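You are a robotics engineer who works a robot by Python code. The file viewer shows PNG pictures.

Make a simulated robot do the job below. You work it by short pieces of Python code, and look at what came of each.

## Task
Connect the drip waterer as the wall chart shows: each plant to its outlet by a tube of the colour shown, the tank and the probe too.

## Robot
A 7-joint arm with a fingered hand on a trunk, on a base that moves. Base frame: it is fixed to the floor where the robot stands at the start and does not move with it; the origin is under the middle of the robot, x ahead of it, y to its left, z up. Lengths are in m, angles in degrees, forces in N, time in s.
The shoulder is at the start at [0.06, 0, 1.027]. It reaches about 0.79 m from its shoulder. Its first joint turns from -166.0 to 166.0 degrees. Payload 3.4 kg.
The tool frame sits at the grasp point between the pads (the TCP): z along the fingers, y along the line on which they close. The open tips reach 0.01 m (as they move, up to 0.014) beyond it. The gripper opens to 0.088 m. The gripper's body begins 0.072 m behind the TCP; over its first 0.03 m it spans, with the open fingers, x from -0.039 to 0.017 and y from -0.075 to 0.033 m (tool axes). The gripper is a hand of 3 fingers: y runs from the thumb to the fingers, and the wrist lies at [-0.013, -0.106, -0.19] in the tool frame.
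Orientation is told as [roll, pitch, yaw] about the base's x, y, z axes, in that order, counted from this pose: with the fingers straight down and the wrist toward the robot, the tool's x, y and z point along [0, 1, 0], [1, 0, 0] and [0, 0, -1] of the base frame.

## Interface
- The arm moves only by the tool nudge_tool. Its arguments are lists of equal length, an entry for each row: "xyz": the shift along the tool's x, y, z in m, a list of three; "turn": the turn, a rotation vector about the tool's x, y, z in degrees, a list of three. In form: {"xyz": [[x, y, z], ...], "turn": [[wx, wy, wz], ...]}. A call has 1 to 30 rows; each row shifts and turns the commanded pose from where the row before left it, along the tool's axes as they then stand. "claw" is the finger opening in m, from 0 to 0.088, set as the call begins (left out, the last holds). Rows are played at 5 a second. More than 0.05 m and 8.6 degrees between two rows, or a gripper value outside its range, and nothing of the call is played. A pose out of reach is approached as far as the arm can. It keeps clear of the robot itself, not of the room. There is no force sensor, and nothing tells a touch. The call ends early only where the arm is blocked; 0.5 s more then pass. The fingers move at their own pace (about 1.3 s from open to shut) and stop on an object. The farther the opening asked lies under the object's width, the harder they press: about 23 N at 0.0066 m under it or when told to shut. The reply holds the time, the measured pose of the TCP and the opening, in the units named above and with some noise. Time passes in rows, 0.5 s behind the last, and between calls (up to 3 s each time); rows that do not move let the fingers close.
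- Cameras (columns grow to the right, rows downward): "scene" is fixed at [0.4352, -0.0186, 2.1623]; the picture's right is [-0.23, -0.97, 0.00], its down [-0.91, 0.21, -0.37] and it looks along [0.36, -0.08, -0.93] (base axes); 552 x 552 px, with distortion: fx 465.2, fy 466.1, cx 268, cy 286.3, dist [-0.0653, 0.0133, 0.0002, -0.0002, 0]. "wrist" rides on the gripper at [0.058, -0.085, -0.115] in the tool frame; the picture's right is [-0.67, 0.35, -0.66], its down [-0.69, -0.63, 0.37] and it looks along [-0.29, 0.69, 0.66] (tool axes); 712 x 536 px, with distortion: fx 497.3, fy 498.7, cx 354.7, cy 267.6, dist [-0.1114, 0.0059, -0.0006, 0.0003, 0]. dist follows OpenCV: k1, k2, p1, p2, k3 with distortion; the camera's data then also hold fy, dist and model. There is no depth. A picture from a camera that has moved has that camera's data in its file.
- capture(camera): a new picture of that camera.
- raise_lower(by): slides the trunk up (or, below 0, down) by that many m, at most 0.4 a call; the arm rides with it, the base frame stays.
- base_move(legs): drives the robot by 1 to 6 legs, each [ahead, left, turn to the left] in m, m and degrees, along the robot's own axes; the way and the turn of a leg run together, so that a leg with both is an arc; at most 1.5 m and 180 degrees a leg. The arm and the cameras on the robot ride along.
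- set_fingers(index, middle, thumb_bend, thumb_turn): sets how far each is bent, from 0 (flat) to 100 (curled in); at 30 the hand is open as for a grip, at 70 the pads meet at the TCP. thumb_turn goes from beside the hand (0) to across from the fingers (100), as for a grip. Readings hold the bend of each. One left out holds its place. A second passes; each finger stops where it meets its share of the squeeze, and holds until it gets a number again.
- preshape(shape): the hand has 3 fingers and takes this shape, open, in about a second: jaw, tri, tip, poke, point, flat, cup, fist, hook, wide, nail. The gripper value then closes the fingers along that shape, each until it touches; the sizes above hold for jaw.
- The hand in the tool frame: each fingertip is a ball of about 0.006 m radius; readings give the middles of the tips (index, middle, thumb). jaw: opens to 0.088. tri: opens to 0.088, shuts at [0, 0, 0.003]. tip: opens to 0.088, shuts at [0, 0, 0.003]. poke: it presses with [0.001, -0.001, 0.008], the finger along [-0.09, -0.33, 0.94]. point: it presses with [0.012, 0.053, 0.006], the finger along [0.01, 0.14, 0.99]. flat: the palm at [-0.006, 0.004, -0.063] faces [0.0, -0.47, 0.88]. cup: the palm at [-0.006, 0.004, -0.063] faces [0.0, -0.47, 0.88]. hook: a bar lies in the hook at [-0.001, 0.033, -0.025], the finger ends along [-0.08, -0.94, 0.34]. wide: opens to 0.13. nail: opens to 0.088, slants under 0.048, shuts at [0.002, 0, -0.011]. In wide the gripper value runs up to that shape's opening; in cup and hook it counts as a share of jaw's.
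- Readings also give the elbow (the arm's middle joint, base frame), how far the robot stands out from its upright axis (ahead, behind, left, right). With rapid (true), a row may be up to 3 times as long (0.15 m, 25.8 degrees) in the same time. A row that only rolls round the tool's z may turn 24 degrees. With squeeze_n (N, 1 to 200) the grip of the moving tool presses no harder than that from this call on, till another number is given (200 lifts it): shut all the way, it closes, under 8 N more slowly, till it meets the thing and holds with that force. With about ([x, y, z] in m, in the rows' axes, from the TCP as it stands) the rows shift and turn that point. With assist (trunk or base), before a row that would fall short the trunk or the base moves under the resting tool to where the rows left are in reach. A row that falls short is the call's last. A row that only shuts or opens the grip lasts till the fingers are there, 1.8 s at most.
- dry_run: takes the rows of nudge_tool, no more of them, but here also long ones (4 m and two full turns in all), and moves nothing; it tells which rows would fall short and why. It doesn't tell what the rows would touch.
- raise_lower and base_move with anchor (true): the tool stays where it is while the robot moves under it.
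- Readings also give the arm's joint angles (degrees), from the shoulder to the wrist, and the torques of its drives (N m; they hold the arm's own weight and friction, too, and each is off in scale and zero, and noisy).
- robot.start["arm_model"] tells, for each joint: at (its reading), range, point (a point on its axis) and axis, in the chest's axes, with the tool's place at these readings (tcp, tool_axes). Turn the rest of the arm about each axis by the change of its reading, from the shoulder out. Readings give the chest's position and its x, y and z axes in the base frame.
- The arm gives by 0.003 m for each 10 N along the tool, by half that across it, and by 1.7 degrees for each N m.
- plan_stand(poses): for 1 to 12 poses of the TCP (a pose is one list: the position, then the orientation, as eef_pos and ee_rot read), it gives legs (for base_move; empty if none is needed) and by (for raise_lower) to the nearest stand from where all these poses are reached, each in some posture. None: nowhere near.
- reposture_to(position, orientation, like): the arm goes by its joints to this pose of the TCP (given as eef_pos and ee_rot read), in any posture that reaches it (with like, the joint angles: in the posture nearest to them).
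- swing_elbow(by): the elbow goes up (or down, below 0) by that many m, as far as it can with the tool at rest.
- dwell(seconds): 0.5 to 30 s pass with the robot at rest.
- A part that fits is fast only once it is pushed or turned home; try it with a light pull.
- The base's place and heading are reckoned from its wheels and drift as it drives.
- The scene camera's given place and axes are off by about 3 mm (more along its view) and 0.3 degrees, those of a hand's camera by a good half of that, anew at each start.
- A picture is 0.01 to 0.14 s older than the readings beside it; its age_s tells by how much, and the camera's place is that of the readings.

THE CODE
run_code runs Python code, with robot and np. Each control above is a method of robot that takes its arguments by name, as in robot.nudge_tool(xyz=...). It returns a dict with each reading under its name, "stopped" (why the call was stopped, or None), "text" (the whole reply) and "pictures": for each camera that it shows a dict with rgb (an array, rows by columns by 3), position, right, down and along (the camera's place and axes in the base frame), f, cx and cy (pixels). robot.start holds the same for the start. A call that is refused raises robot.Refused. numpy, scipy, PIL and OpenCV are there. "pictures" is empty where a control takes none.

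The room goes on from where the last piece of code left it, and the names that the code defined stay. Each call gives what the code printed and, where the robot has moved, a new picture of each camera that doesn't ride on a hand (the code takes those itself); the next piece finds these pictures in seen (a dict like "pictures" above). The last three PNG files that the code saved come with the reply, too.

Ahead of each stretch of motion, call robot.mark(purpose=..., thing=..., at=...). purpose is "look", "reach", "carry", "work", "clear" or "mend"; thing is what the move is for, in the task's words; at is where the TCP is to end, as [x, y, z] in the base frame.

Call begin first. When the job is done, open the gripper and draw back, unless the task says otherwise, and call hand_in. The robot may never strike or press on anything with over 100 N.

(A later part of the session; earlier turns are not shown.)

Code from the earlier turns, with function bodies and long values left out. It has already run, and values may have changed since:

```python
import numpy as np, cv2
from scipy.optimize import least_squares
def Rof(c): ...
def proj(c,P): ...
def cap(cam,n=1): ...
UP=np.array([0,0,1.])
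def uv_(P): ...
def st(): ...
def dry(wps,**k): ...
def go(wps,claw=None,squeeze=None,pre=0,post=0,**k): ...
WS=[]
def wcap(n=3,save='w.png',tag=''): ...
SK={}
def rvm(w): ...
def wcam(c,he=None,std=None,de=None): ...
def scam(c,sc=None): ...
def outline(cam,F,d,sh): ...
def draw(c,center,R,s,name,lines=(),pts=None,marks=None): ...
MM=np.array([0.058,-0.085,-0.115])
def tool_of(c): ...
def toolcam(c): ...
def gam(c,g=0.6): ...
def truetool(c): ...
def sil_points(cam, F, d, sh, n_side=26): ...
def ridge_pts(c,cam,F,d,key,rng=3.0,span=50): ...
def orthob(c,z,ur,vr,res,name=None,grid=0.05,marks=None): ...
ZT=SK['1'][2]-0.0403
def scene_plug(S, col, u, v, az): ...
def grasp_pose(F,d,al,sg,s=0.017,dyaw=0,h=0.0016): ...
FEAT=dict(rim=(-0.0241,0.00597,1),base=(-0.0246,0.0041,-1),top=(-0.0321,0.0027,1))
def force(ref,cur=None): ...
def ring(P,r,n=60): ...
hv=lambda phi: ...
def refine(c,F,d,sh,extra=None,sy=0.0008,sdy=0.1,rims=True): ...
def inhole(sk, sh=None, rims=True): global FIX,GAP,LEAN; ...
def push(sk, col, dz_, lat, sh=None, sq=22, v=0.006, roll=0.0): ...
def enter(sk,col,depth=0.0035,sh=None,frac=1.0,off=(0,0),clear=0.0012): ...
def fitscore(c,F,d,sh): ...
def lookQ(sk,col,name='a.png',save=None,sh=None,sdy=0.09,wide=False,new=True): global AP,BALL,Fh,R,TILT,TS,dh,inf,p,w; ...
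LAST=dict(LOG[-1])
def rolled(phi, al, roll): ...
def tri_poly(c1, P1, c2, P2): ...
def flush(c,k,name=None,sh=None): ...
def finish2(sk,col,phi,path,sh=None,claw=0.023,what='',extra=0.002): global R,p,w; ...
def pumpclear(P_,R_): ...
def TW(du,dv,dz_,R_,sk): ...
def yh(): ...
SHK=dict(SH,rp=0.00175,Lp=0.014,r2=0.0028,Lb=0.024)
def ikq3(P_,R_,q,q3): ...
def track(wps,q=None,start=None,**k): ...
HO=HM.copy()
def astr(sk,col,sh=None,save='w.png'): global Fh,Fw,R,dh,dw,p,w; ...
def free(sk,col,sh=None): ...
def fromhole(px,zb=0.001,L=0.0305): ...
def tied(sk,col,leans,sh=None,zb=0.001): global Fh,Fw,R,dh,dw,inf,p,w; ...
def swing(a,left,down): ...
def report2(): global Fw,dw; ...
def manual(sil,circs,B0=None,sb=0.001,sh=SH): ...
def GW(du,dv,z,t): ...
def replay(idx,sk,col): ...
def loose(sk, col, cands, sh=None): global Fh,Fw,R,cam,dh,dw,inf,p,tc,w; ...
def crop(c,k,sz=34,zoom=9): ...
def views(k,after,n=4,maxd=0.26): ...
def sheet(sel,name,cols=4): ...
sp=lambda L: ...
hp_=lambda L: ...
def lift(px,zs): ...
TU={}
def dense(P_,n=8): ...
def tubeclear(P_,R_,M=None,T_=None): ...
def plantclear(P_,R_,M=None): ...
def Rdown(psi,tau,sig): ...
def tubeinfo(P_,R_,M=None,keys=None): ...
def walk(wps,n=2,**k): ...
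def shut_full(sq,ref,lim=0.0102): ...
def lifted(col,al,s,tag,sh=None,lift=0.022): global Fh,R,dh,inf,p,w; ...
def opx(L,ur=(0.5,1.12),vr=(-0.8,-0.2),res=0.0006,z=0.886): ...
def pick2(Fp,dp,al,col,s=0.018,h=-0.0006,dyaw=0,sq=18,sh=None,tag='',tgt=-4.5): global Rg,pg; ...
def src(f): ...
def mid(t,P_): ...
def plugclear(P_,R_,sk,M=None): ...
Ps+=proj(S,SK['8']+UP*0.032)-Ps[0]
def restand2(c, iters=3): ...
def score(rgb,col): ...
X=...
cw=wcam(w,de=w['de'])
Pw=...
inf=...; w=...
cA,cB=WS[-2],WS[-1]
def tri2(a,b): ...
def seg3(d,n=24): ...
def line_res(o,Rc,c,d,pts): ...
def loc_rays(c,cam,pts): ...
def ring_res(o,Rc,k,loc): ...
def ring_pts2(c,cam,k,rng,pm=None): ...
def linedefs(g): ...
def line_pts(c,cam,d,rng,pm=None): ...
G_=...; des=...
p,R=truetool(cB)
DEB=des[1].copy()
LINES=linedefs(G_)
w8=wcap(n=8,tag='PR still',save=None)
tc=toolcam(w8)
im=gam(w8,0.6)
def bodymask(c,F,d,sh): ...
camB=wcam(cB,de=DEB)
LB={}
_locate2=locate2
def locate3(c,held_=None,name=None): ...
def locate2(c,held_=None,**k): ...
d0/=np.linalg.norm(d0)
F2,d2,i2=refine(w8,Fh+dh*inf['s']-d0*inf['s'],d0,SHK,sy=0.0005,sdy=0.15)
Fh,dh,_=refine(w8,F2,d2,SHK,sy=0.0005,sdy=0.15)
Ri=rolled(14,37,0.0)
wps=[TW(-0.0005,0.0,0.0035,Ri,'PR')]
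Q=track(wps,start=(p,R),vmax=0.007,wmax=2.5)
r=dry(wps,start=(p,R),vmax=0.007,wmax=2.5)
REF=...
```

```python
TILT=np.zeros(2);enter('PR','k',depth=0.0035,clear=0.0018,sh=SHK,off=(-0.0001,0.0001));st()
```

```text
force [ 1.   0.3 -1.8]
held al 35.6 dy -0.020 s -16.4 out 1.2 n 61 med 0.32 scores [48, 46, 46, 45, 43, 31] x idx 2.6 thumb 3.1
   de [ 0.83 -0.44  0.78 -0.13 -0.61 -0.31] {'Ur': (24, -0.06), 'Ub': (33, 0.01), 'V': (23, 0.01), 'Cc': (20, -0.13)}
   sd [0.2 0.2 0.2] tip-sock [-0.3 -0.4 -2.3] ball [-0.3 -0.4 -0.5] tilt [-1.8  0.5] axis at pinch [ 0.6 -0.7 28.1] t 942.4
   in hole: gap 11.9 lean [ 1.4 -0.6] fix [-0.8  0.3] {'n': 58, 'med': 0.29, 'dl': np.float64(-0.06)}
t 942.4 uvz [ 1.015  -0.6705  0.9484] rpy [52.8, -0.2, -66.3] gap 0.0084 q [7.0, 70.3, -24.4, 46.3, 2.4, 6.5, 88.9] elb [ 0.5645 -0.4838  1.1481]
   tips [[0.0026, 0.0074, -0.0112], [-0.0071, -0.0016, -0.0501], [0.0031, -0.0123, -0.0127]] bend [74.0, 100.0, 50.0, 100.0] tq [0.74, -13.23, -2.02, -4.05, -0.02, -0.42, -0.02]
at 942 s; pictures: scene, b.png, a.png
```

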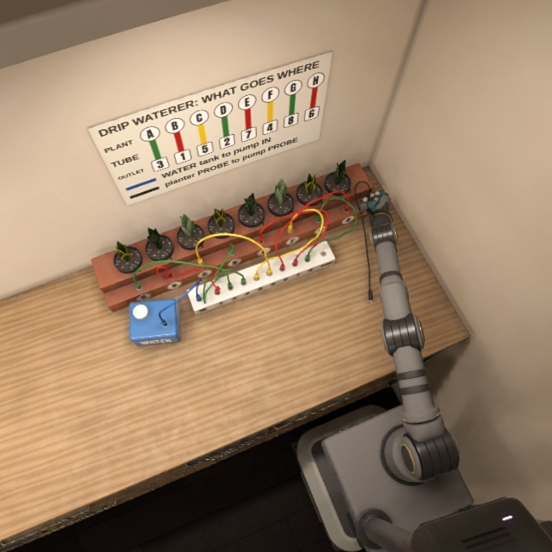

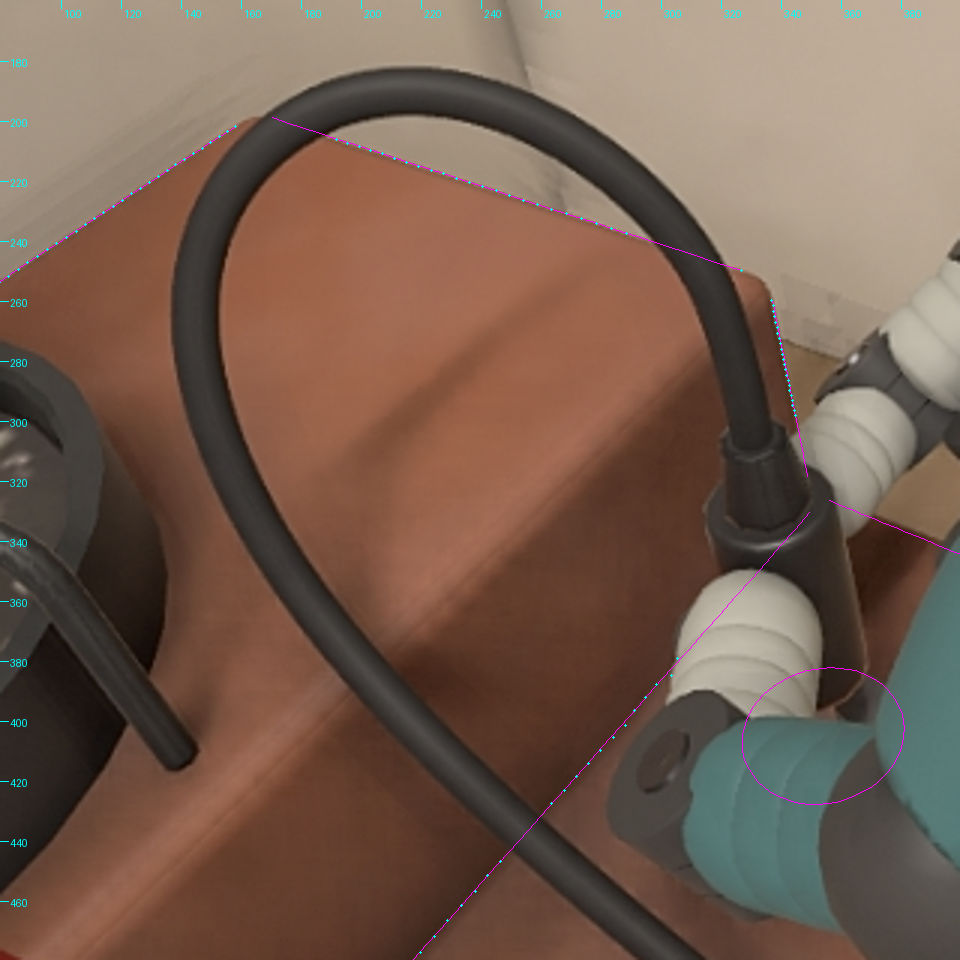

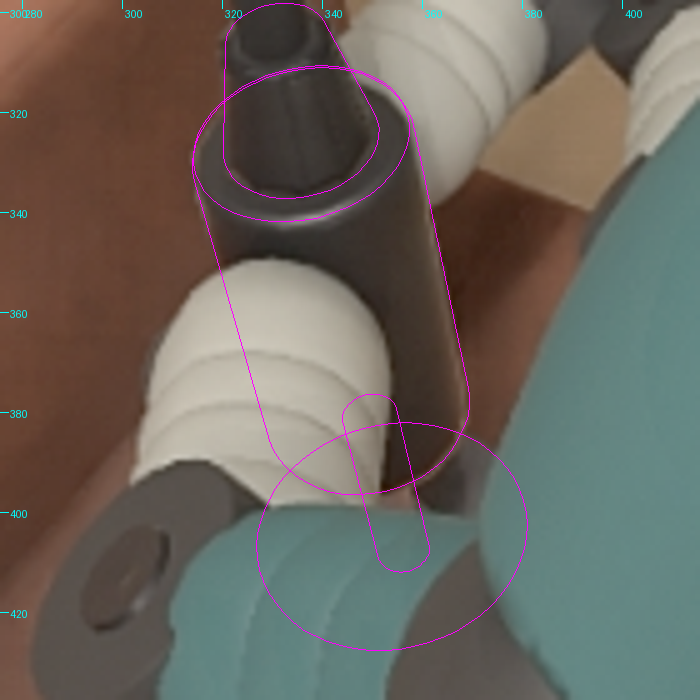

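```python
push('PR','k',0.007,FIX*0.6-yh()*0.0006,sh=SHK,sq=20);st()
```

```text
force [-3.3  0.8 -2.8]
held al 34.3 dy -0.006 s -17.8 out 1.2 n 57 med 0.28 scores [54, 54, 53, 46, 40, 38] x idx 4.0 thumb 2.5
   de [ 0.32 -0.22  1.   -0.11 -0.78 -0.24] {'Ur': (22, -0.05), 'Ub': (27, -0.04), 'V': (25, -0.01), 'Cc': (22, 0.04)}
   sd [0.2 0.2 0.2] tip-sock [-0.4 -0.3 -8.9] ball [-0.3 -0.3 -7.2] tilt [-2.9 -0.6] axis at pinch [ 1.2  0.1 22.9] t 943.7
   in hole: gap 5.1 lean [3.  0.7] fix [-1.4 -0.3] {'n': 59, 'med': 0.24, 'dl': np.float64(-0.11)}
t 943.7 uvz [ 1.0149 -0.6691  0.9436] rpy [52.9, -0.2, -66.3] gap 0.0075 q [6.7, 71.0, -24.9, 46.4, 2.7, 5.9, 89.4] elb [ 0.5661 -0.4847  1.1406]
   tips [[0.004, 0.0084, -0.0105], [-0.0071, -0.0016, -0.0501], [0.0025, -0.0114, -0.0124]] bend [75.0, 100.0, 50.0, 100.0] tq [1.59, -12.04, -1.78, -2.3, -0.13, 0.17, -0.19]
at 944 s; pictures: scene, b.png, a.png
```

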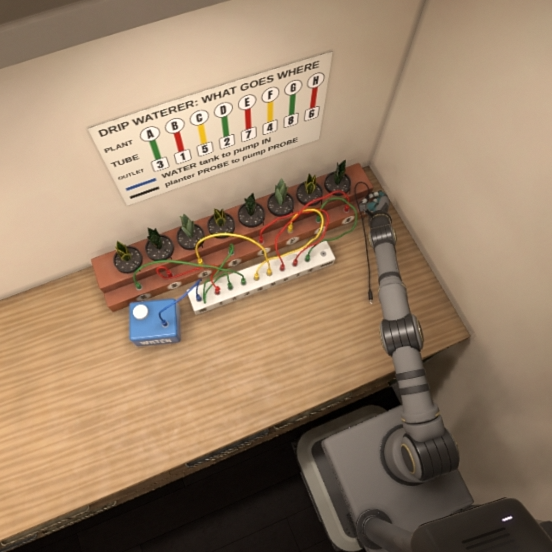

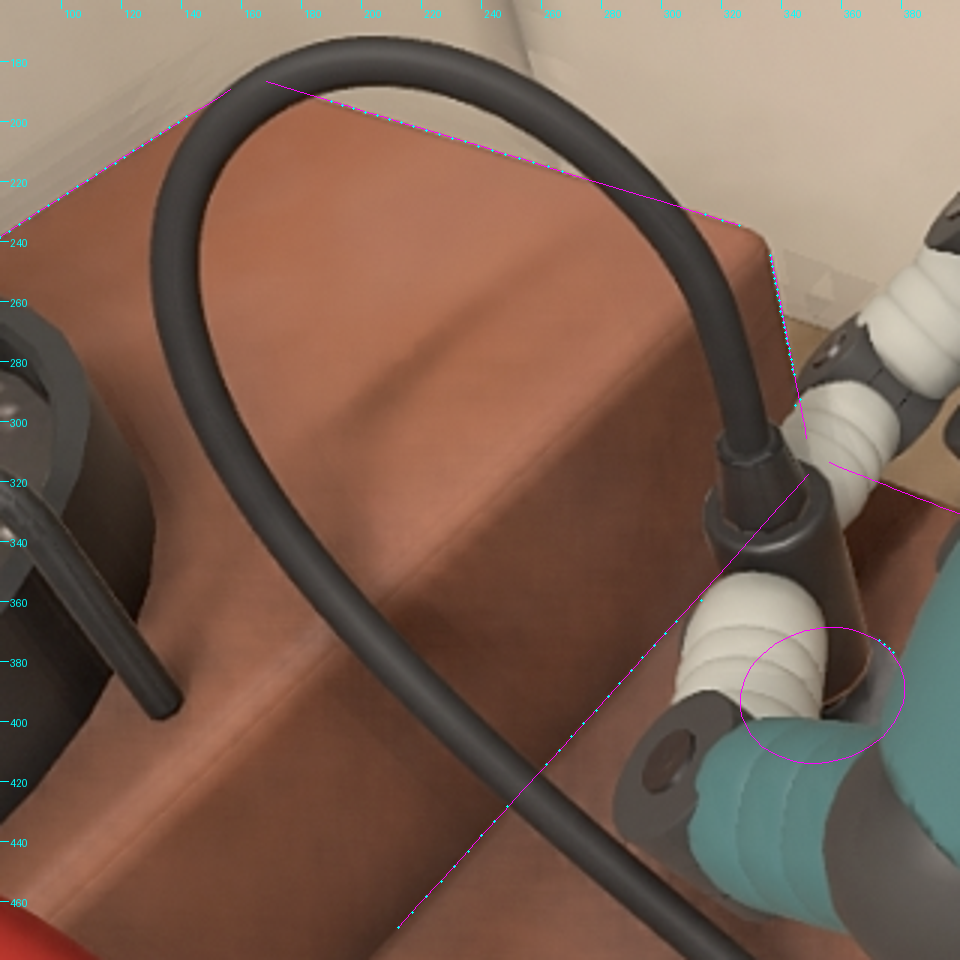

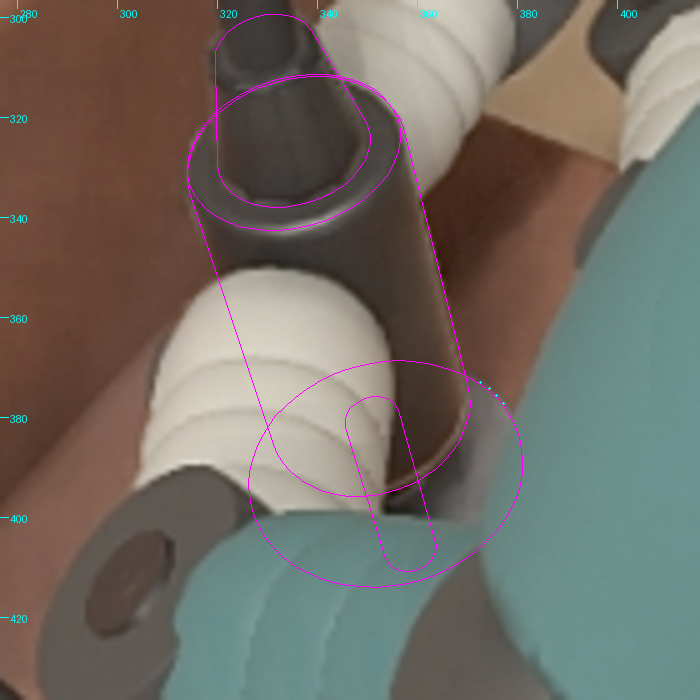

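```python
push('PR','k',0.0105,FIX*0.9,sh=SHK,sq=22);st()
```

```text
force [-4.5  1.8 -7.9]
held al 36.3 dy 0.014 s -15.7 out 0.3 n 48 med 0.21 scores [39, 38, 19, 18, 15, 14] x idx 4.0 thumb 3.8
   de [-0.28 -0.37  0.   -0.07  0.05 -0.18] {'V': (36, -0.02)}
   sd [0.5 0.4 0.6] tip-sock [ -1.2  -0.  -16.3] ball [ -1.2   0.  -14.5] tilt [-0.4 -1.2] axis at pinch [-1.   0.6 13.4] t 944.8
   in hole: gap -3.4 lean [0.5 0.5] fix [-0.1 -0.1] {'n': 51, 'med': 0.32, 'dl': np.float64(-0.07)}
t 944.8 uvz [ 1.0146 -0.6689  0.9352] rpy [52.8, -0.3, -66.5] gap 0.0071 q [6.2, 72.2, -26.1, 46.2, 3.3, 5.1, 90.3] elb [ 0.5667 -0.4818  1.1399]
   tips [[0.004, 0.0084, -0.0105], [-0.0071, -0.0016, -0.0501], [0.0038, -0.012, -0.0124]] bend [75.0, 100.0, 50.0, 100.0] tq [0.99, -7.81, -1.16, -0.6, -0.14, 1.31, -0.25]
at 945 s; pictures: scene, b.png, a.png
```

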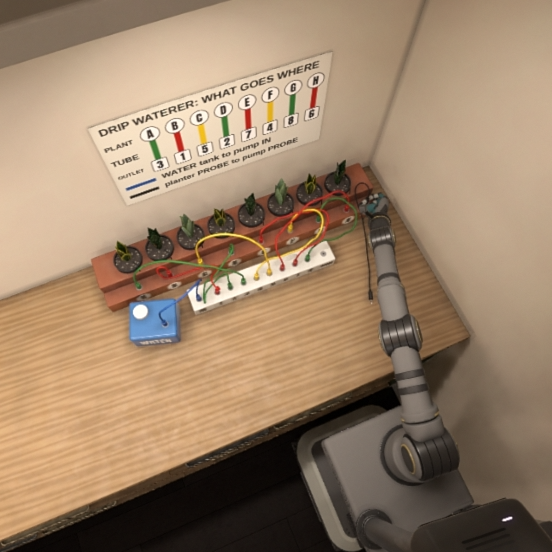

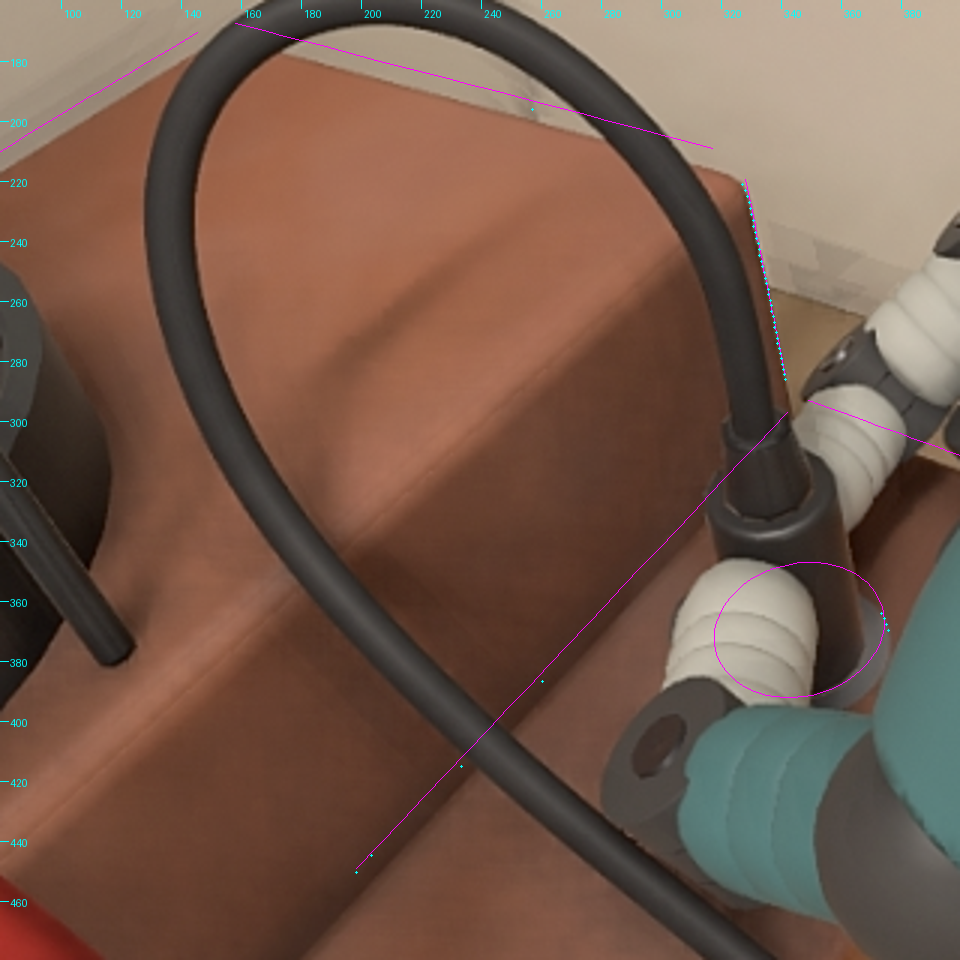

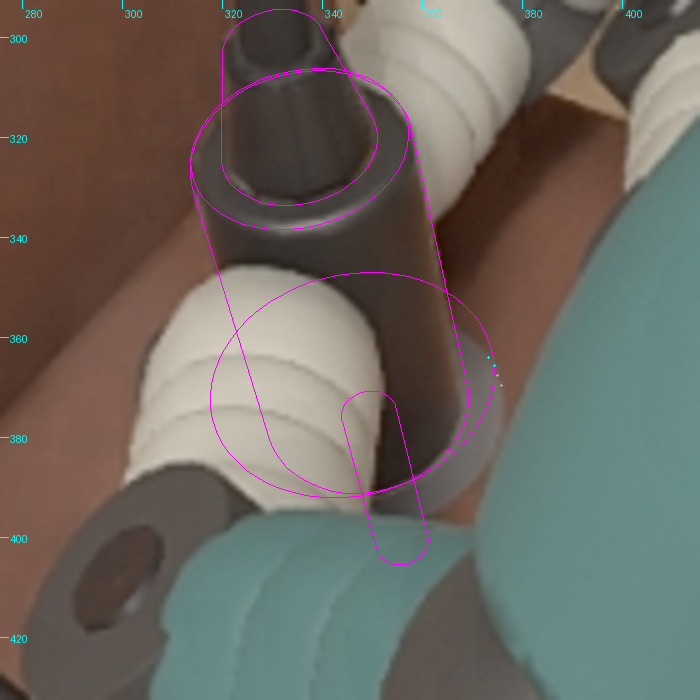

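```python
def locate3(c,held_=None,name=None):
    pm=bodymask(c,*held_) if held_ else None;cam0=wcam(c);c['obs']={};c['lm']={};best=None
    for dz0 in (0,0.0015,0.003,0.0045,-0.0015):
        D0=DEB+np.r_[0,0,dz0,0,0,0];de=D0.copy()
        for rng in (4.5,2.5,2):
            cam=wcam(c,de=de);px={k:line_pts(c,cam,d,rng,pm) for k,d in LINES.items() if k in LB and k!='Lr'};px['ring']=ring_pts2(c,cam,'PR',min(rng,3));ob={k:loc_rays(c,cam,v) for k,v in px.items() if len(v)>4}
            def res(d,k):
                o=cam0['position']+d[:3];Rc=rvm(d[3:])@Rof(cam0);return ring_res(o,Rc,'PR',ob[k]) if k=='ring' else line_res(o,Rc,c,LINES[k],ob[k])-LB[k]
            def fn(d):
                out=[(d-DEB)/np.r_[0.0008,0.0008,0.002,[0.002]*3]]
                for k in ob: r=res(d,k)/0.3;out.append(np.sign(r)*np.sqrt(2.25*np.log1p((r/1.5)**2))*(0.4 if k!='Cc' else 0.25))
                return np.concatenate(out)
            o=least_squares(fn,de,x_scale=1e-3);de=o.x
        n=sum((np.abs(res(de,k))<0.6).sum() for k in ob)
        if best is None or n>best[0]: best=(n,de,px,np.sqrt(np.diag(np.linalg.inv(o.jac.T@o.jac)))[:3],{k:(len(v),round(float(np.median(res(de,k))),2)) for k,v in ob.items()})
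        if n>80: break
    n,de,px,c['sd'],rep=best;c['de']=de;c['px']=px;c['rings']={'PR':px['ring']} if len(px['ring']) else {}
    print('   de',((de-DEB)*1e3).round(2),rep)
    if name: cam=wcam(c,de=de);draw(gam(c,0.8),np.array([240,320]),160,3,name,[proj(cam,seg3(d)) for d in LINES.values()]+[proj(cam,ring(SK['PR'],0.009))],np.concatenate(list(px.values())))
    return truetool(c)
lookQ('PR','k',sh=SHK);inhole('PR',SHK)
```

```text
held al 36.9 dy 0.007 s -15.7 out 0.3 n 54 med 0.37 scores [42, 22, 18, 18, 18, 7] x idx 4.0 thumb 3.8
   de [ 0.72 -0.89  2.01 -0.4  -0.68 -1.49] {'Ur': (25, -0.03), 'Ub': (27, 0.01), 'V': (36, -0.04), 'Cc': (23, 0.01), 'ring': (11, 0.18)}
   sd [0.2 0.3 0.4] tip-sock [ -0.1  -0.6 -14.2] ball [ -0.1  -0.6 -12.4] tilt [ 0.  -0.7] axis at pinch [-0.1 -0.2 15.5] t 944.8
   in hole: gap -0.1 lean [-0.3  0.1] fix [ 0.1 -0. ] {'n': 57, 'med': 0.28, 'dl': np.float64(-0.1)}
at 945 s; pictures: b.png, a.png
```

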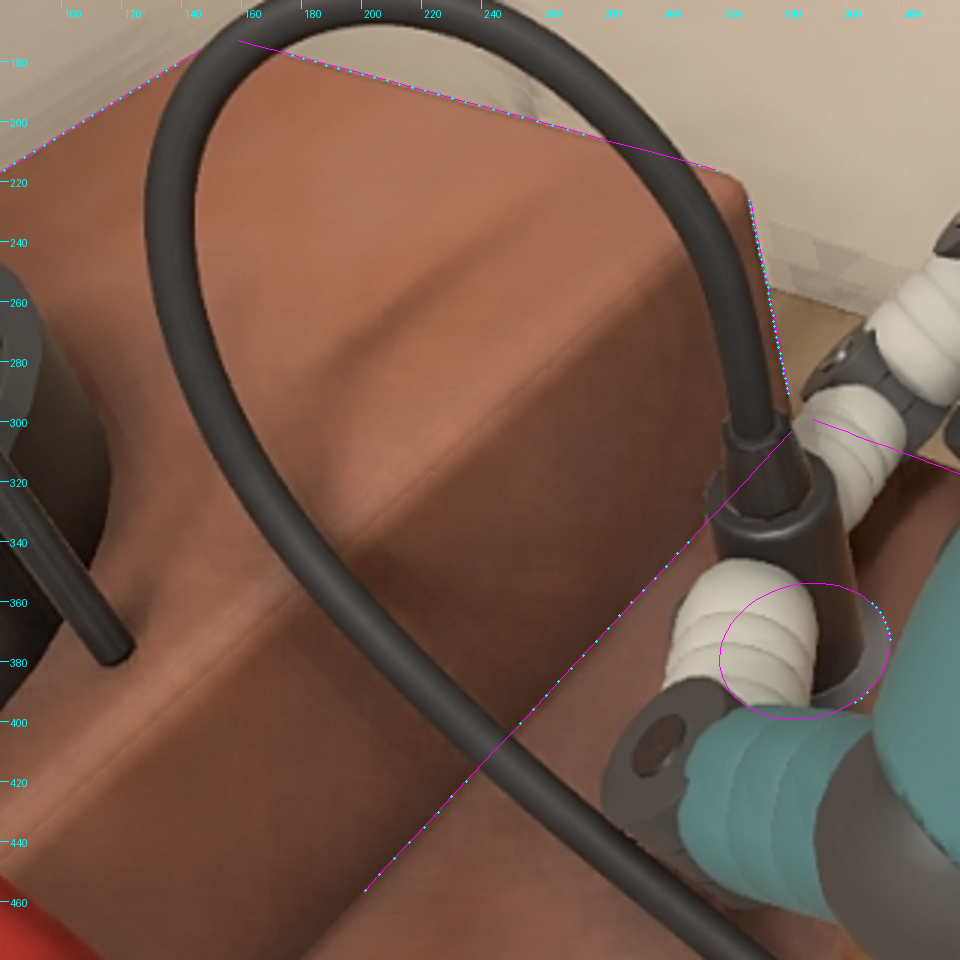

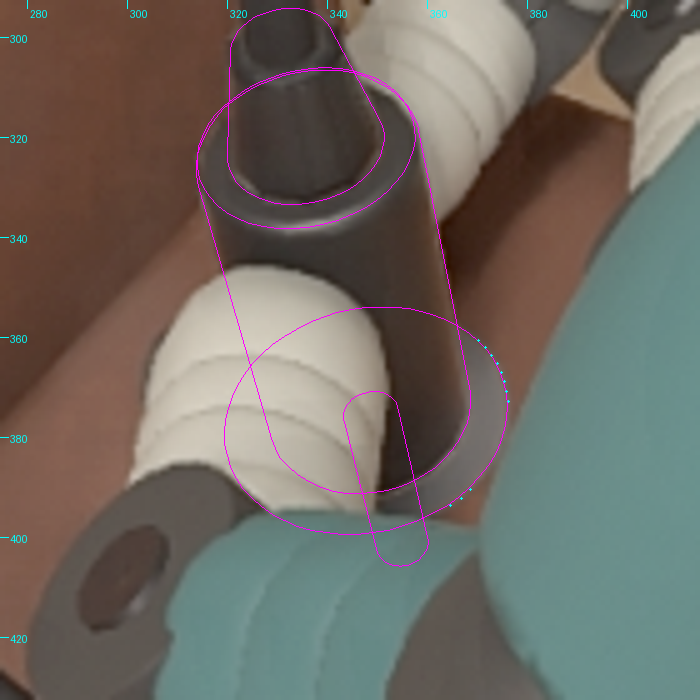

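```python
push('PR','k',0.0022,FIX*0.5,sh=SHK,sq=24);st()
```

```text
force [ -2.   -0.  -11.1]
held al 37.3 dy -0.006 s -15.8 out 0.4 n 46 med 0.20 scores [38, 22, 21, 20, 2, -1] x idx 4.0 thumb 3.8
   de [ 0.71 -0.92  1.95 -0.45 -0.39 -1.71] {'Ur': (25, -0.07), 'Ub': (27, 0.03), 'V': (36, -0.03), 'Cc': (23, -0.03), 'ring': (8, 0.29)}
   sd [0.2 0.4 0.4] tip-sock [  0.2  -0.1 -14.5] ball [  0.1  -0.1 -12.8] tilt [0.3 0.1] axis at pinch [-0.  -0.2 15.3] t 945.5
   in hole: gap -0.4 lean [-0.4 -0.1] fix [0.1 0. ] {'n': 52, 'med': 0.2, 'dl': np.float64(-0.12)}
t 945.5 uvz [ 1.0146 -0.6689  0.9351] rpy [53.1, -0.4, -66.6] gap 0.0071 q [6.2, 72.4, -26.3, 46.0, 3.4, 5.0, 90.5] elb [ 0.5667 -0.4818  1.1399]
   tips [[0.004, 0.0084, -0.0105], [-0.0071, -0.0016, -0.0501], [0.0038, -0.012, -0.0124]] bend [75.0, 100.0, 50.0, 100.0] tq [1.66, -6.04, -1.0, 0.75, -0.18, 1.62, -0.27]
at 945 s; pictures: scene, b.png, a.png
```

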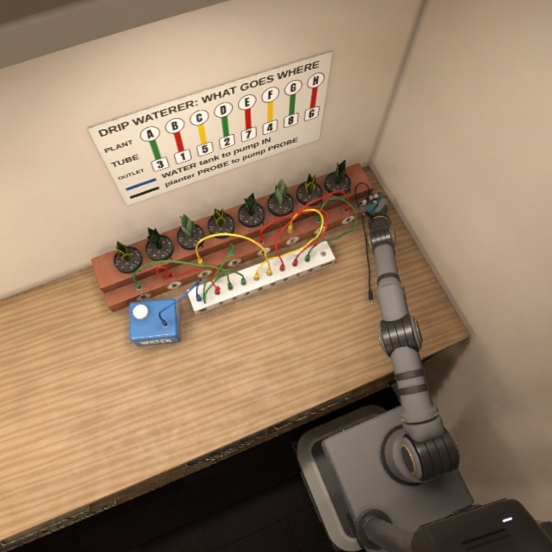

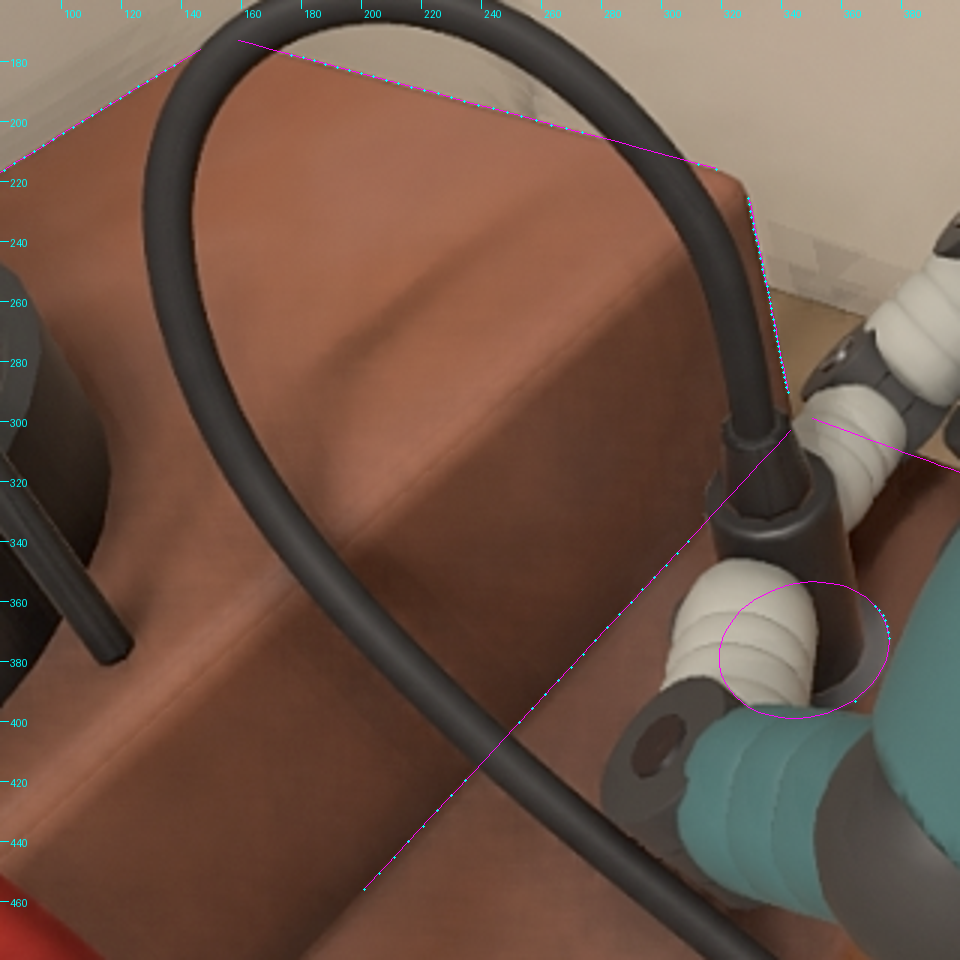

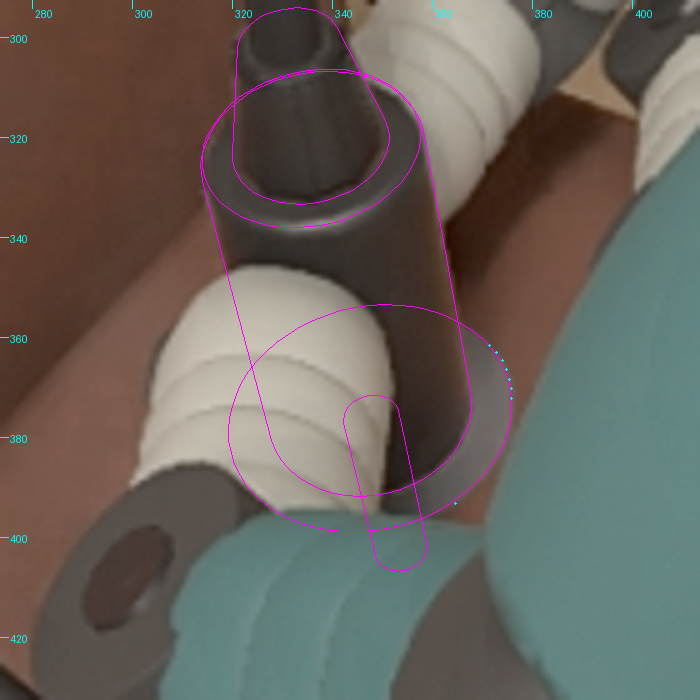

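```python
h=hv(14);wt=[(p-h*a[0]+UP*a[1]+np.cross(UP,h)*a[2],R) for a in [(0.02,0.005,0),(0.05,0.02,0.001),(0.085,0.04,0.008)]]
print(track(wt,start=(p,R),vmax=0.025).round().astype(int)[[0,-1]],'vmin %.3f'%min(uv_(wt[-1][0]+R@m[:3])[1]-m[3] for m in HO))
try:
    ok=finish2('PR','k',14,[(0.02,0.005,0),(0.05,0.02,0.001),(0.085,0.04,0.008)],sh=SHK,claw=0.018,what='black plug in the planter PROBE socket',extra=0.0015)
except Exception as e: print('fit failed',e)
try: flush(w,'PR',name='f.png',sh=SHK)
except Exception as e: print(e)
```

```text
[[  6  70 -25  51   3   3  90   0]
 [  7  48 -20  82  -3  -9  85   0]] vmin -0.736
pull [-6.1  1.3 -0.7]
held al 37.6 dy -0.008 s -15.7 out 1.8 n 60 med 0.25 scores [50, 21, 20, 20, 14, -2] x idx 2.2 thumb 2.9
   de [ 1.76 -0.23  0.58 -0.   -0.92 -1.15] {'Ur': (24, -0.02), 'Ub': (28, 0.04), 'V': (36, -0.04), 'Cc': (23, 0.0), 'ring': (12, 0.31)}
   sd [0.2 0.3 0.4] tip-sock [  0.3  -0.1 -14.8] ball [  0.3  -0.1 -13. ] tilt [0.3 0.4] axis at pinch [ 0.1 -0.3 14.9] t 946.3
   in hole: gap -0.5 lean [-0.4 -0.4] fix [0.1 0.1] {'n': 60, 'med': 0.32, 'dl': np.float64(-0.09)}
t 949.4 uvz [ 0.9302 -0.6815  0.9768] rpy [52.7, -0.2, -66.7] gap 0.0186 q [7.9, 47.3, -19.6, 82.6, -2.0, -8.4, 83.3] elb [ 0.5212 -0.4801  1.2396]
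   tips [[0.0021, 0.0143, -0.0094], [-0.006, -0.0042, -0.0394], [0.0021, -0.0155, -0.0118]] bend [71.0, 93.0, 50.0, 100.0] tq [1.63, -13.18, -1.82, -4.39, 0.0, -0.68, -0.06]
standing: gap -4.5 tilt [-15.9   6.6] rear [ 6.  -2.4 18.7] 86 0.15 [0.51 0.1  0.48 3.14 1.  ]
PR ring off [-0.  0.] r 9.0 39 | gap -0.1 tilt [0.4 0.7] 71 0.12
at 949 s; pictures: scene, w.png, a.png, f.png
```

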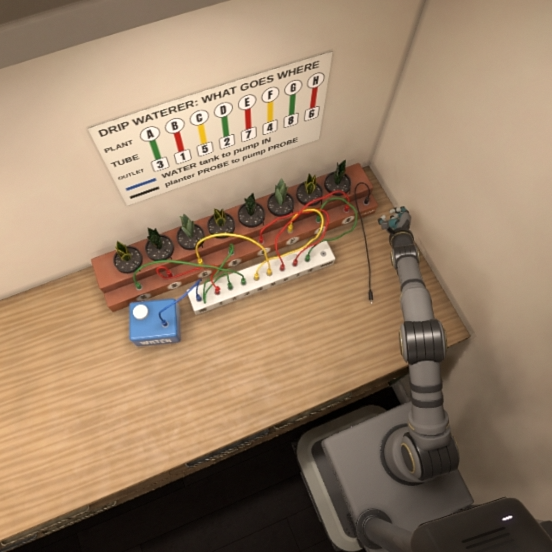

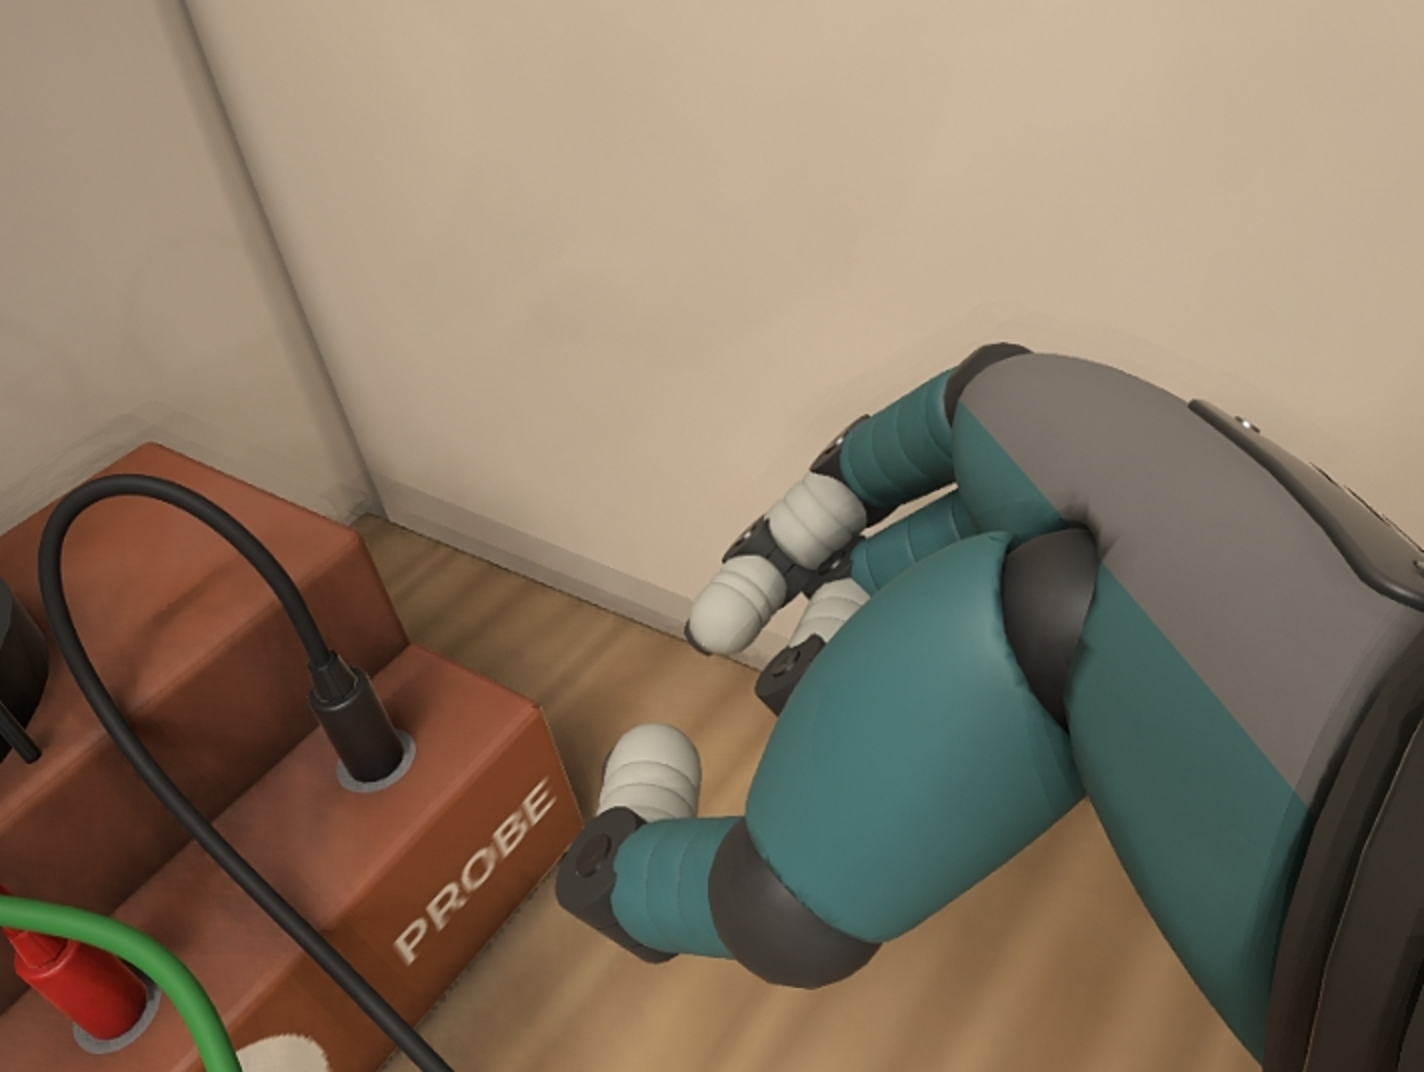

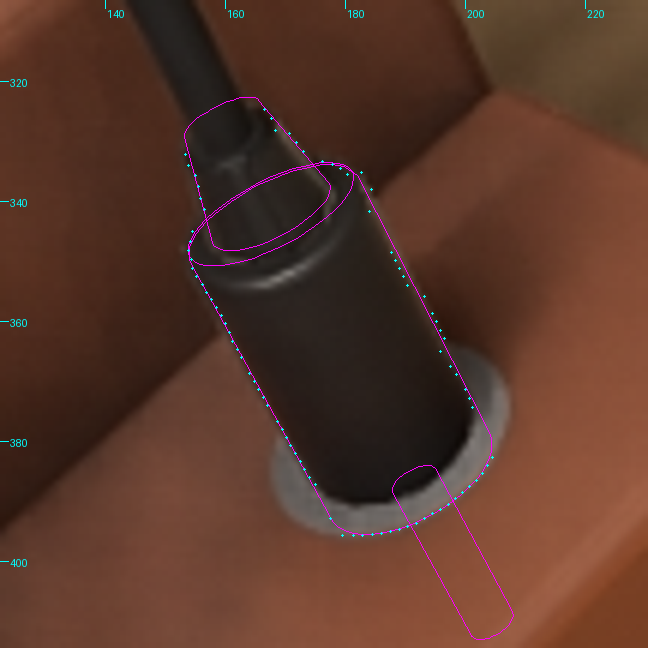

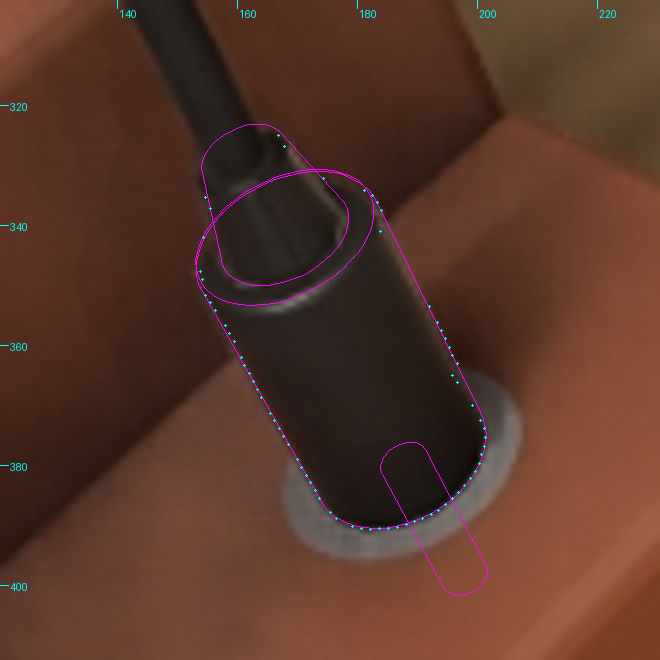

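```python
S=scam(cap('scene',8));orthob(S,ZT+0.006,(0.62,1.15),(-0.8,-0.25),0.0006,'o.png')
Fp,dp=scene_plug(S,'k',0.745,-0.555,168)
for dy in (0,6):
    pg,Rg=grasp_pose(Fp,dp,45,-1,s=0.018,dyaw=dy,h=0);print(dy,'wrist',uv_(pg+Rg@np.array([-0.013,-0.106,-0.19])),'cam',uv_(pg+Rg@MM),pumpclear(pg,Rg))
    for q3 in (-20,0,20,40):
        q,e=ikq3(pg,Rg,[0,60,0,60,140,-95,-90],q3);print('   ',q.round().astype(int),round(e,2))
```

```text
plug [ 0.7423 -0.5557  0.8862] az 157
0 wrist [ 0.8958 -0.5068  1.0232] cam [ 0.8849 -0.5249  0.9199] (np.float64(0.0035), array([ 0.058, -0.09 , -0.121,  0.014]))
    [   3   89  -20   14  168 -122  -98] 9.62
    [   6   88    0   14  150 -123  -96] 9.62
    [   9   89   20   14  131 -125  -94] 9.62
    [  11   90   40   14  111 -126  -92] 9.62
6 wrist [ 0.8896 -0.4915  1.0232] cam [ 0.8806 -0.5107  0.9199] (np.float64(-0.0093), array([ 0.058, -0.09 , -0.121,  0.014]))
    [   2   89  -20   14  165 -121 -103] 5.19
    [   5   88    0   14  146 -122 -100] 5.18
    [   7   89   20   14  127 -123  -98] 5.18
    [   9   90   40   14  108 -125  -97] 5.18
at 949 s; pictures: o.png
```

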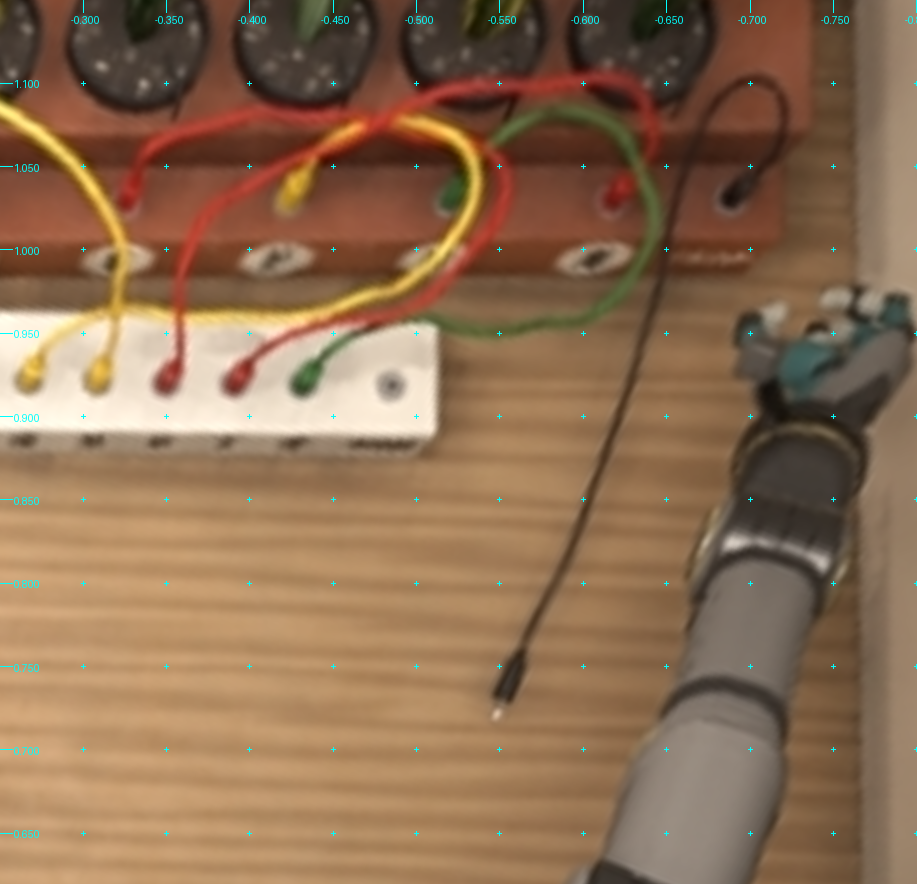

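```python
c8=[c for c in WS if c['tag']=='8 clear'][-1];cw=wcam(c8,de=c8['de'])
Pw=np.array([(75,750),(45,600),(70,490),(150,385),(260,305),(340,235),(385,160),(412,100),(400,70),(350,67),(280,90)])/2.
Ps=np.array([(112,880),(150,825),(220,770),(300,728),(370,675),(400,610),(425,520),(425,450),(390,405)])/10.+np.array([285,171]);Ps+=proj(S,SK['7']+UP*0.032)-Ps[0]
X,e=tri_poly(cw,Pw,S,Ps);TU['E7']=np.array([uv_(x) for x in X]);print(np.c_[TU['E7'],e].round(3))
print('hand model z range',HO[:,2].min(),len(HO));print(HO[HO[:,2]<-0.1].round(3))
WR=np.array([[-0.013,-0.106,-0.19,0.05],[-0.011,-0.085,-0.152,0.042]]);HW=np.r_[HO,WR]
for al in (24,28,32,36):
  for dy in (0,5):
    pg,Rg=grasp_pose(Fp,dp,al,-1,s=0.018,dyaw=dy,h=0);o=[]
    for q3 in (0,20):
        q,e=ikq3(pg,Rg,[0,60,0,60,140,-95,-90],q3);o.append(q.round().astype(int).tolist())
    print(al,dy,'wrist',uv_(pg+Rg@WR[0,:3]).round(3),'cam',uv_(pg+Rg@MM).round(3),pumpclear(pg,Rg)[0],o,round(e,1),tubeinfo(pg,Rg,HW,keys=['G8','E7']))
```

```text
Traceback (most recent call last):
  File "code600", line 1, in <module>
    c8=[c for c in WS if c['tag']=='8 clear'][-1];cw=wcam(c8,de=c8['de'])
                         ~^^^^^^^
KeyError: 'tag'
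at 949 s; pictures: none, as the robot has not moved
```

```python
c8=[c for c in WS if c.get('tag')=='8 clear'][-1];cw=wcam(c8,de=c8['de'])
Pw=np.array([(75,750),(45,600),(70,490),(150,385),(260,305),(340,235),(385,160),(412,100),(400,70),(350,67),(280,90)])/2.
Ps=np.array([(112,880),(150,825),(220,770),(300,728),(370,675),(400,610),(425,520),(425,450),(390,405)])/10.+np.array([285,171]);Ps+=proj(S,SK['7']+UP*0.032)-Ps[0]
X,e=tri_poly(cw,Pw,S,Ps);TU['E7']=np.array([uv_(x) for x in X]);print(np.c_[TU['E7'],e].round(3))
print('hand model z range',HO[:,2].min(),len(HO));print(HO[HO[:,2]<-0.1].round(3))
WR=np.array([[-0.013,-0.106,-0.19,0.05],[-0.011,-0.085,-0.152,0.042]]);HW=np.r_[HO,WR]
for al in (24,28,32,36):
  for dy in (0,5):
    pg,Rg=grasp_pose(Fp,dp,al,-1,s=0.018,dyaw=dy,h=0);o=[]
    for q3 in (0,20):
        q,e=ikq3(pg,Rg,[0,60,0,60,140,-95,-90],q3);o.append(q.round().astype(int).tolist())
    print(al,dy,'wrist',uv_(pg+Rg@WR[0,:3]).round(3),'cam',uv_(pg+Rg@MM).round(3),pumpclear(pg,Rg)[0],o,round(e,1),tubeinfo(pg,Rg,HW,keys=['G8','E7']))
```

```text
[[ 0.907 -0.383  0.95   0.   ]
 [ 0.905 -0.391  0.983  0.   ]
 [ 0.904 -0.411  1.005  0.   ]
 [ 0.904 -0.434  1.013  0.   ]
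 [ 0.908 -0.456  1.021  0.   ]
 [ 0.922 -0.471  1.025  0.   ]
 [ 0.944 -0.489  1.026  0.   ]
 [ 0.961 -0.496  1.034  0.   ]
 [ 0.978 -0.493  1.033  0.   ]]
hand model z range -0.19 153
[[-0.011 -0.03  -0.11   0.015]
 [ 0.003 -0.03  -0.11   0.015]
 [ 0.017 -0.049 -0.116  0.006]
 [ 0.016 -0.042 -0.121  0.006]
 [ 0.012 -0.036 -0.126  0.006]
 [ 0.005 -0.031 -0.13   0.006]
 [-0.002 -0.028 -0.132  0.006]
 [-0.011 -0.026 -0.133  0.006]
 [-0.02  -0.027 -0.132  0.006]
 [-0.028 -0.03  -0.129  0.006]
 [-0.034 -0.035 -0.125  0.006]
 [-0.038 -0.041 -0.121  0.006]
 [-0.039 -0.048 -0.115  0.006]
 [-0.038 -0.055 -0.11   0.006]
 [-0.034 -0.061 -0.105  0.006]
 [-0.028 -0.066 -0.102  0.006]
 [ 0.005 -0.067 -0.102  0.006]
 [ 0.011 -0.062 -0.106  0.006]
 [ 0.015 -0.056 -0.111  0.006]
 [ 0.017 -0.056 -0.125  0.006]
 [ 0.015 -0.049 -0.13   0.006]
 [ 0.011 -0.043 -0.135  0.006]
 [ 0.005 -0.038 -0.138  0.006]
 [-0.003 -0.034 -0.141  0.006]
 [-0.011 -0.033 -0.141  0.006]
 [-0.02  -0.034 -0.14   0.006]
 [-0.028 -0.037 -0.138  0.006]
 [-0.034 -0.042 -0.134  0.006]
 [-0.038 -0.048 -0.129  0.006]
 [-0.039 -0.055 -0.124  0.006]
 [-0.038 -0.062 -0.119  0.006]
 [-0.034 -0.068 -0.114  0.006]
 [-0.028 -0.073 -0.11   0.006]
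 [-0.02  -0.076 -0.108  0.006]
 [-0.011 -0.077 -0.107  0.006]
 [-0.003 -0.076 -0.108  0.006]
 [ 0.005 -0.073 -0.111  0.006]
 [ 0.011 -0.069 -0.115  0.006]
 [ 0.015 -0.063 -0.119  0.006]
 [ 0.016 -0.064 -0.135  0.006]
 [ 0.015 -0.057 -0.14   0.006]
 [ 0.011 -0.05  -0.145  0.006]
 [ 0.005 -0.046 -0.149  0.006]
 [-0.003 -0.042 -0.151  0.006]
 [-0.012 -0.041 -0.152  0.006]
 [-0.02  -0.042 -0.151  0.006]
 [-0.028 -0.045 -0.148  0.006]
 [-0.034 -0.05  -0.144  0.006]
 [-0.038 -0.056 -0.139  0.006]
 [-0.04  -0.063 -0.134  0.006]
 [-0.038 -0.07  -0.129  0.006]
 [-0.034 -0.076 -0.124  0.006]
 [-0.028 -0.081 -0.121  0.006]
 [-0.02  -0.084 -0.118  0.006]
 [-0.012 -0.085 -0.117  0.006]
 [-0.003 -0.084 -0.118  0.006]
 [ 0.005 -0.081 -0.121  0.006]
 [ 0.011 -0.077 -0.125  0.006]
 [ 0.015 -0.07  -0.13   0.006]
 [ 0.016 -0.076 -0.151  0.006]
 [ 0.015 -0.069 -0.156  0.006]
 [ 0.011 -0.063 -0.161  0.006]
 [ 0.004 -0.058 -0.165  0.006]
 [-0.003 -0.054 -0.167  0.006]
 [-0.012 -0.053 -0.168  0.006]
 [-0.021 -0.054 -0.167  0.006]
 [-0.028 -0.057 -0.164  0.006]
 [-0.035 -0.062 -0.16   0.006]
 [-0.039 -0.068 -0.155  0.006]
 [-0.04  -0.075 -0.15   0.006]
 [-0.039 -0.082 -0.145  0.006]
 [-0.035 -0.088 -0.14   0.006]
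 [-0.028 -0.093 -0.136  0.006]
 [-0.021 -0.096 -0.134  0.006]
 [-0.012 -0.098 -0.133  0.006]
 [-0.003 -0.097 -0.134  0.006]
 [ 0.004 -0.094 -0.137  0.006]
 [ 0.011 -0.089 -0.141  0.006]
 [ 0.015 -0.083 -0.146  0.006]
 [-0.013 -0.106 -0.19   0.042]
 [-0.012 -0.088 -0.166  0.034]
 [ 0.058 -0.09  -0.121  0.014]
 [ 0.058 -0.089 -0.123  0.005]
 [ 0.048 -0.08  -0.123  0.005]
 [ 0.038 -0.072 -0.123  0.005]
 [ 0.029 -0.063 -0.123  0.005]
 [ 0.019 -0.054 -0.123  0.005]]
24 0 wrist [ 0.844 -0.484  1.056] cam [ 0.867 -0.517  0.958] 0.0305 [[4, 62, 0, 57, 152, -95, -74], [15, 64, 20, 57, 136, -99, -67]] 0.0 
24 5 wrist [ 0.837 -0.476  1.056] cam [ 0.863 -0.507  0.958] 0.0311 [[4, 60, 0, 61, 150, -91, -76], [14, 62, 20, 61, 134, -96, -69]] 0.0 
28 0 wrist [ 0.854 -0.489  1.051] cam [ 0.871 -0.519  0.951] 0.0243 [[5, 67, 0, 50, 152, -100, -77], [14, 68, 20, 50, 136, -104, -71]] 0.0 
28 5 wrist [ 0.848 -0.48   1.051] cam [ 0.867 -0.508  0.951] 0.0233 [[4, 64, 0, 54, 150, -96, -80], [14, 66, 20, 54, 134, -101, -74]] 0.0 
32 0 wrist [ 0.865 -0.493  1.046] cam [ 0.875 -0.521  0.944] 0.0181 [[5, 71, 0, 42, 152, -106, -81], [13, 73, 20, 42, 136, -109, -76]] 0.0 
32 5 wrist [ 0.859 -0.483  1.046] cam [ 0.872 -0.51   0.944] 0.0156 [[4, 69, 0, 47, 150, -102, -84], [13, 70, 20, 47, 134, -106, -78]] 0.0 
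36 0 wrist [ 0.875 -0.498  1.04 ] cam [ 0.879 -0.522  0.937] 0.0122 [[6, 78, 0, 31, 152, -113, -86], [11, 79, 20, 31, 134, -115, -82]] 0.0 E7 2 part[-13, -106, -190] push[0.8, 0.6, -0.3]
36 5 wrist [ 0.869 -0.487  1.04 ] cam [ 0.875 -0.511  0.937] 0.0082 [[4, 74, 0, 38, 150, -108, -88], [12, 75, 20, 38, 133, -111, -83]] 0.0 E7 0 part[-13, -106, -190] push[0.7, 0.6, -0.4]
at 949 s; pictures: none, as the robot has not moved
```

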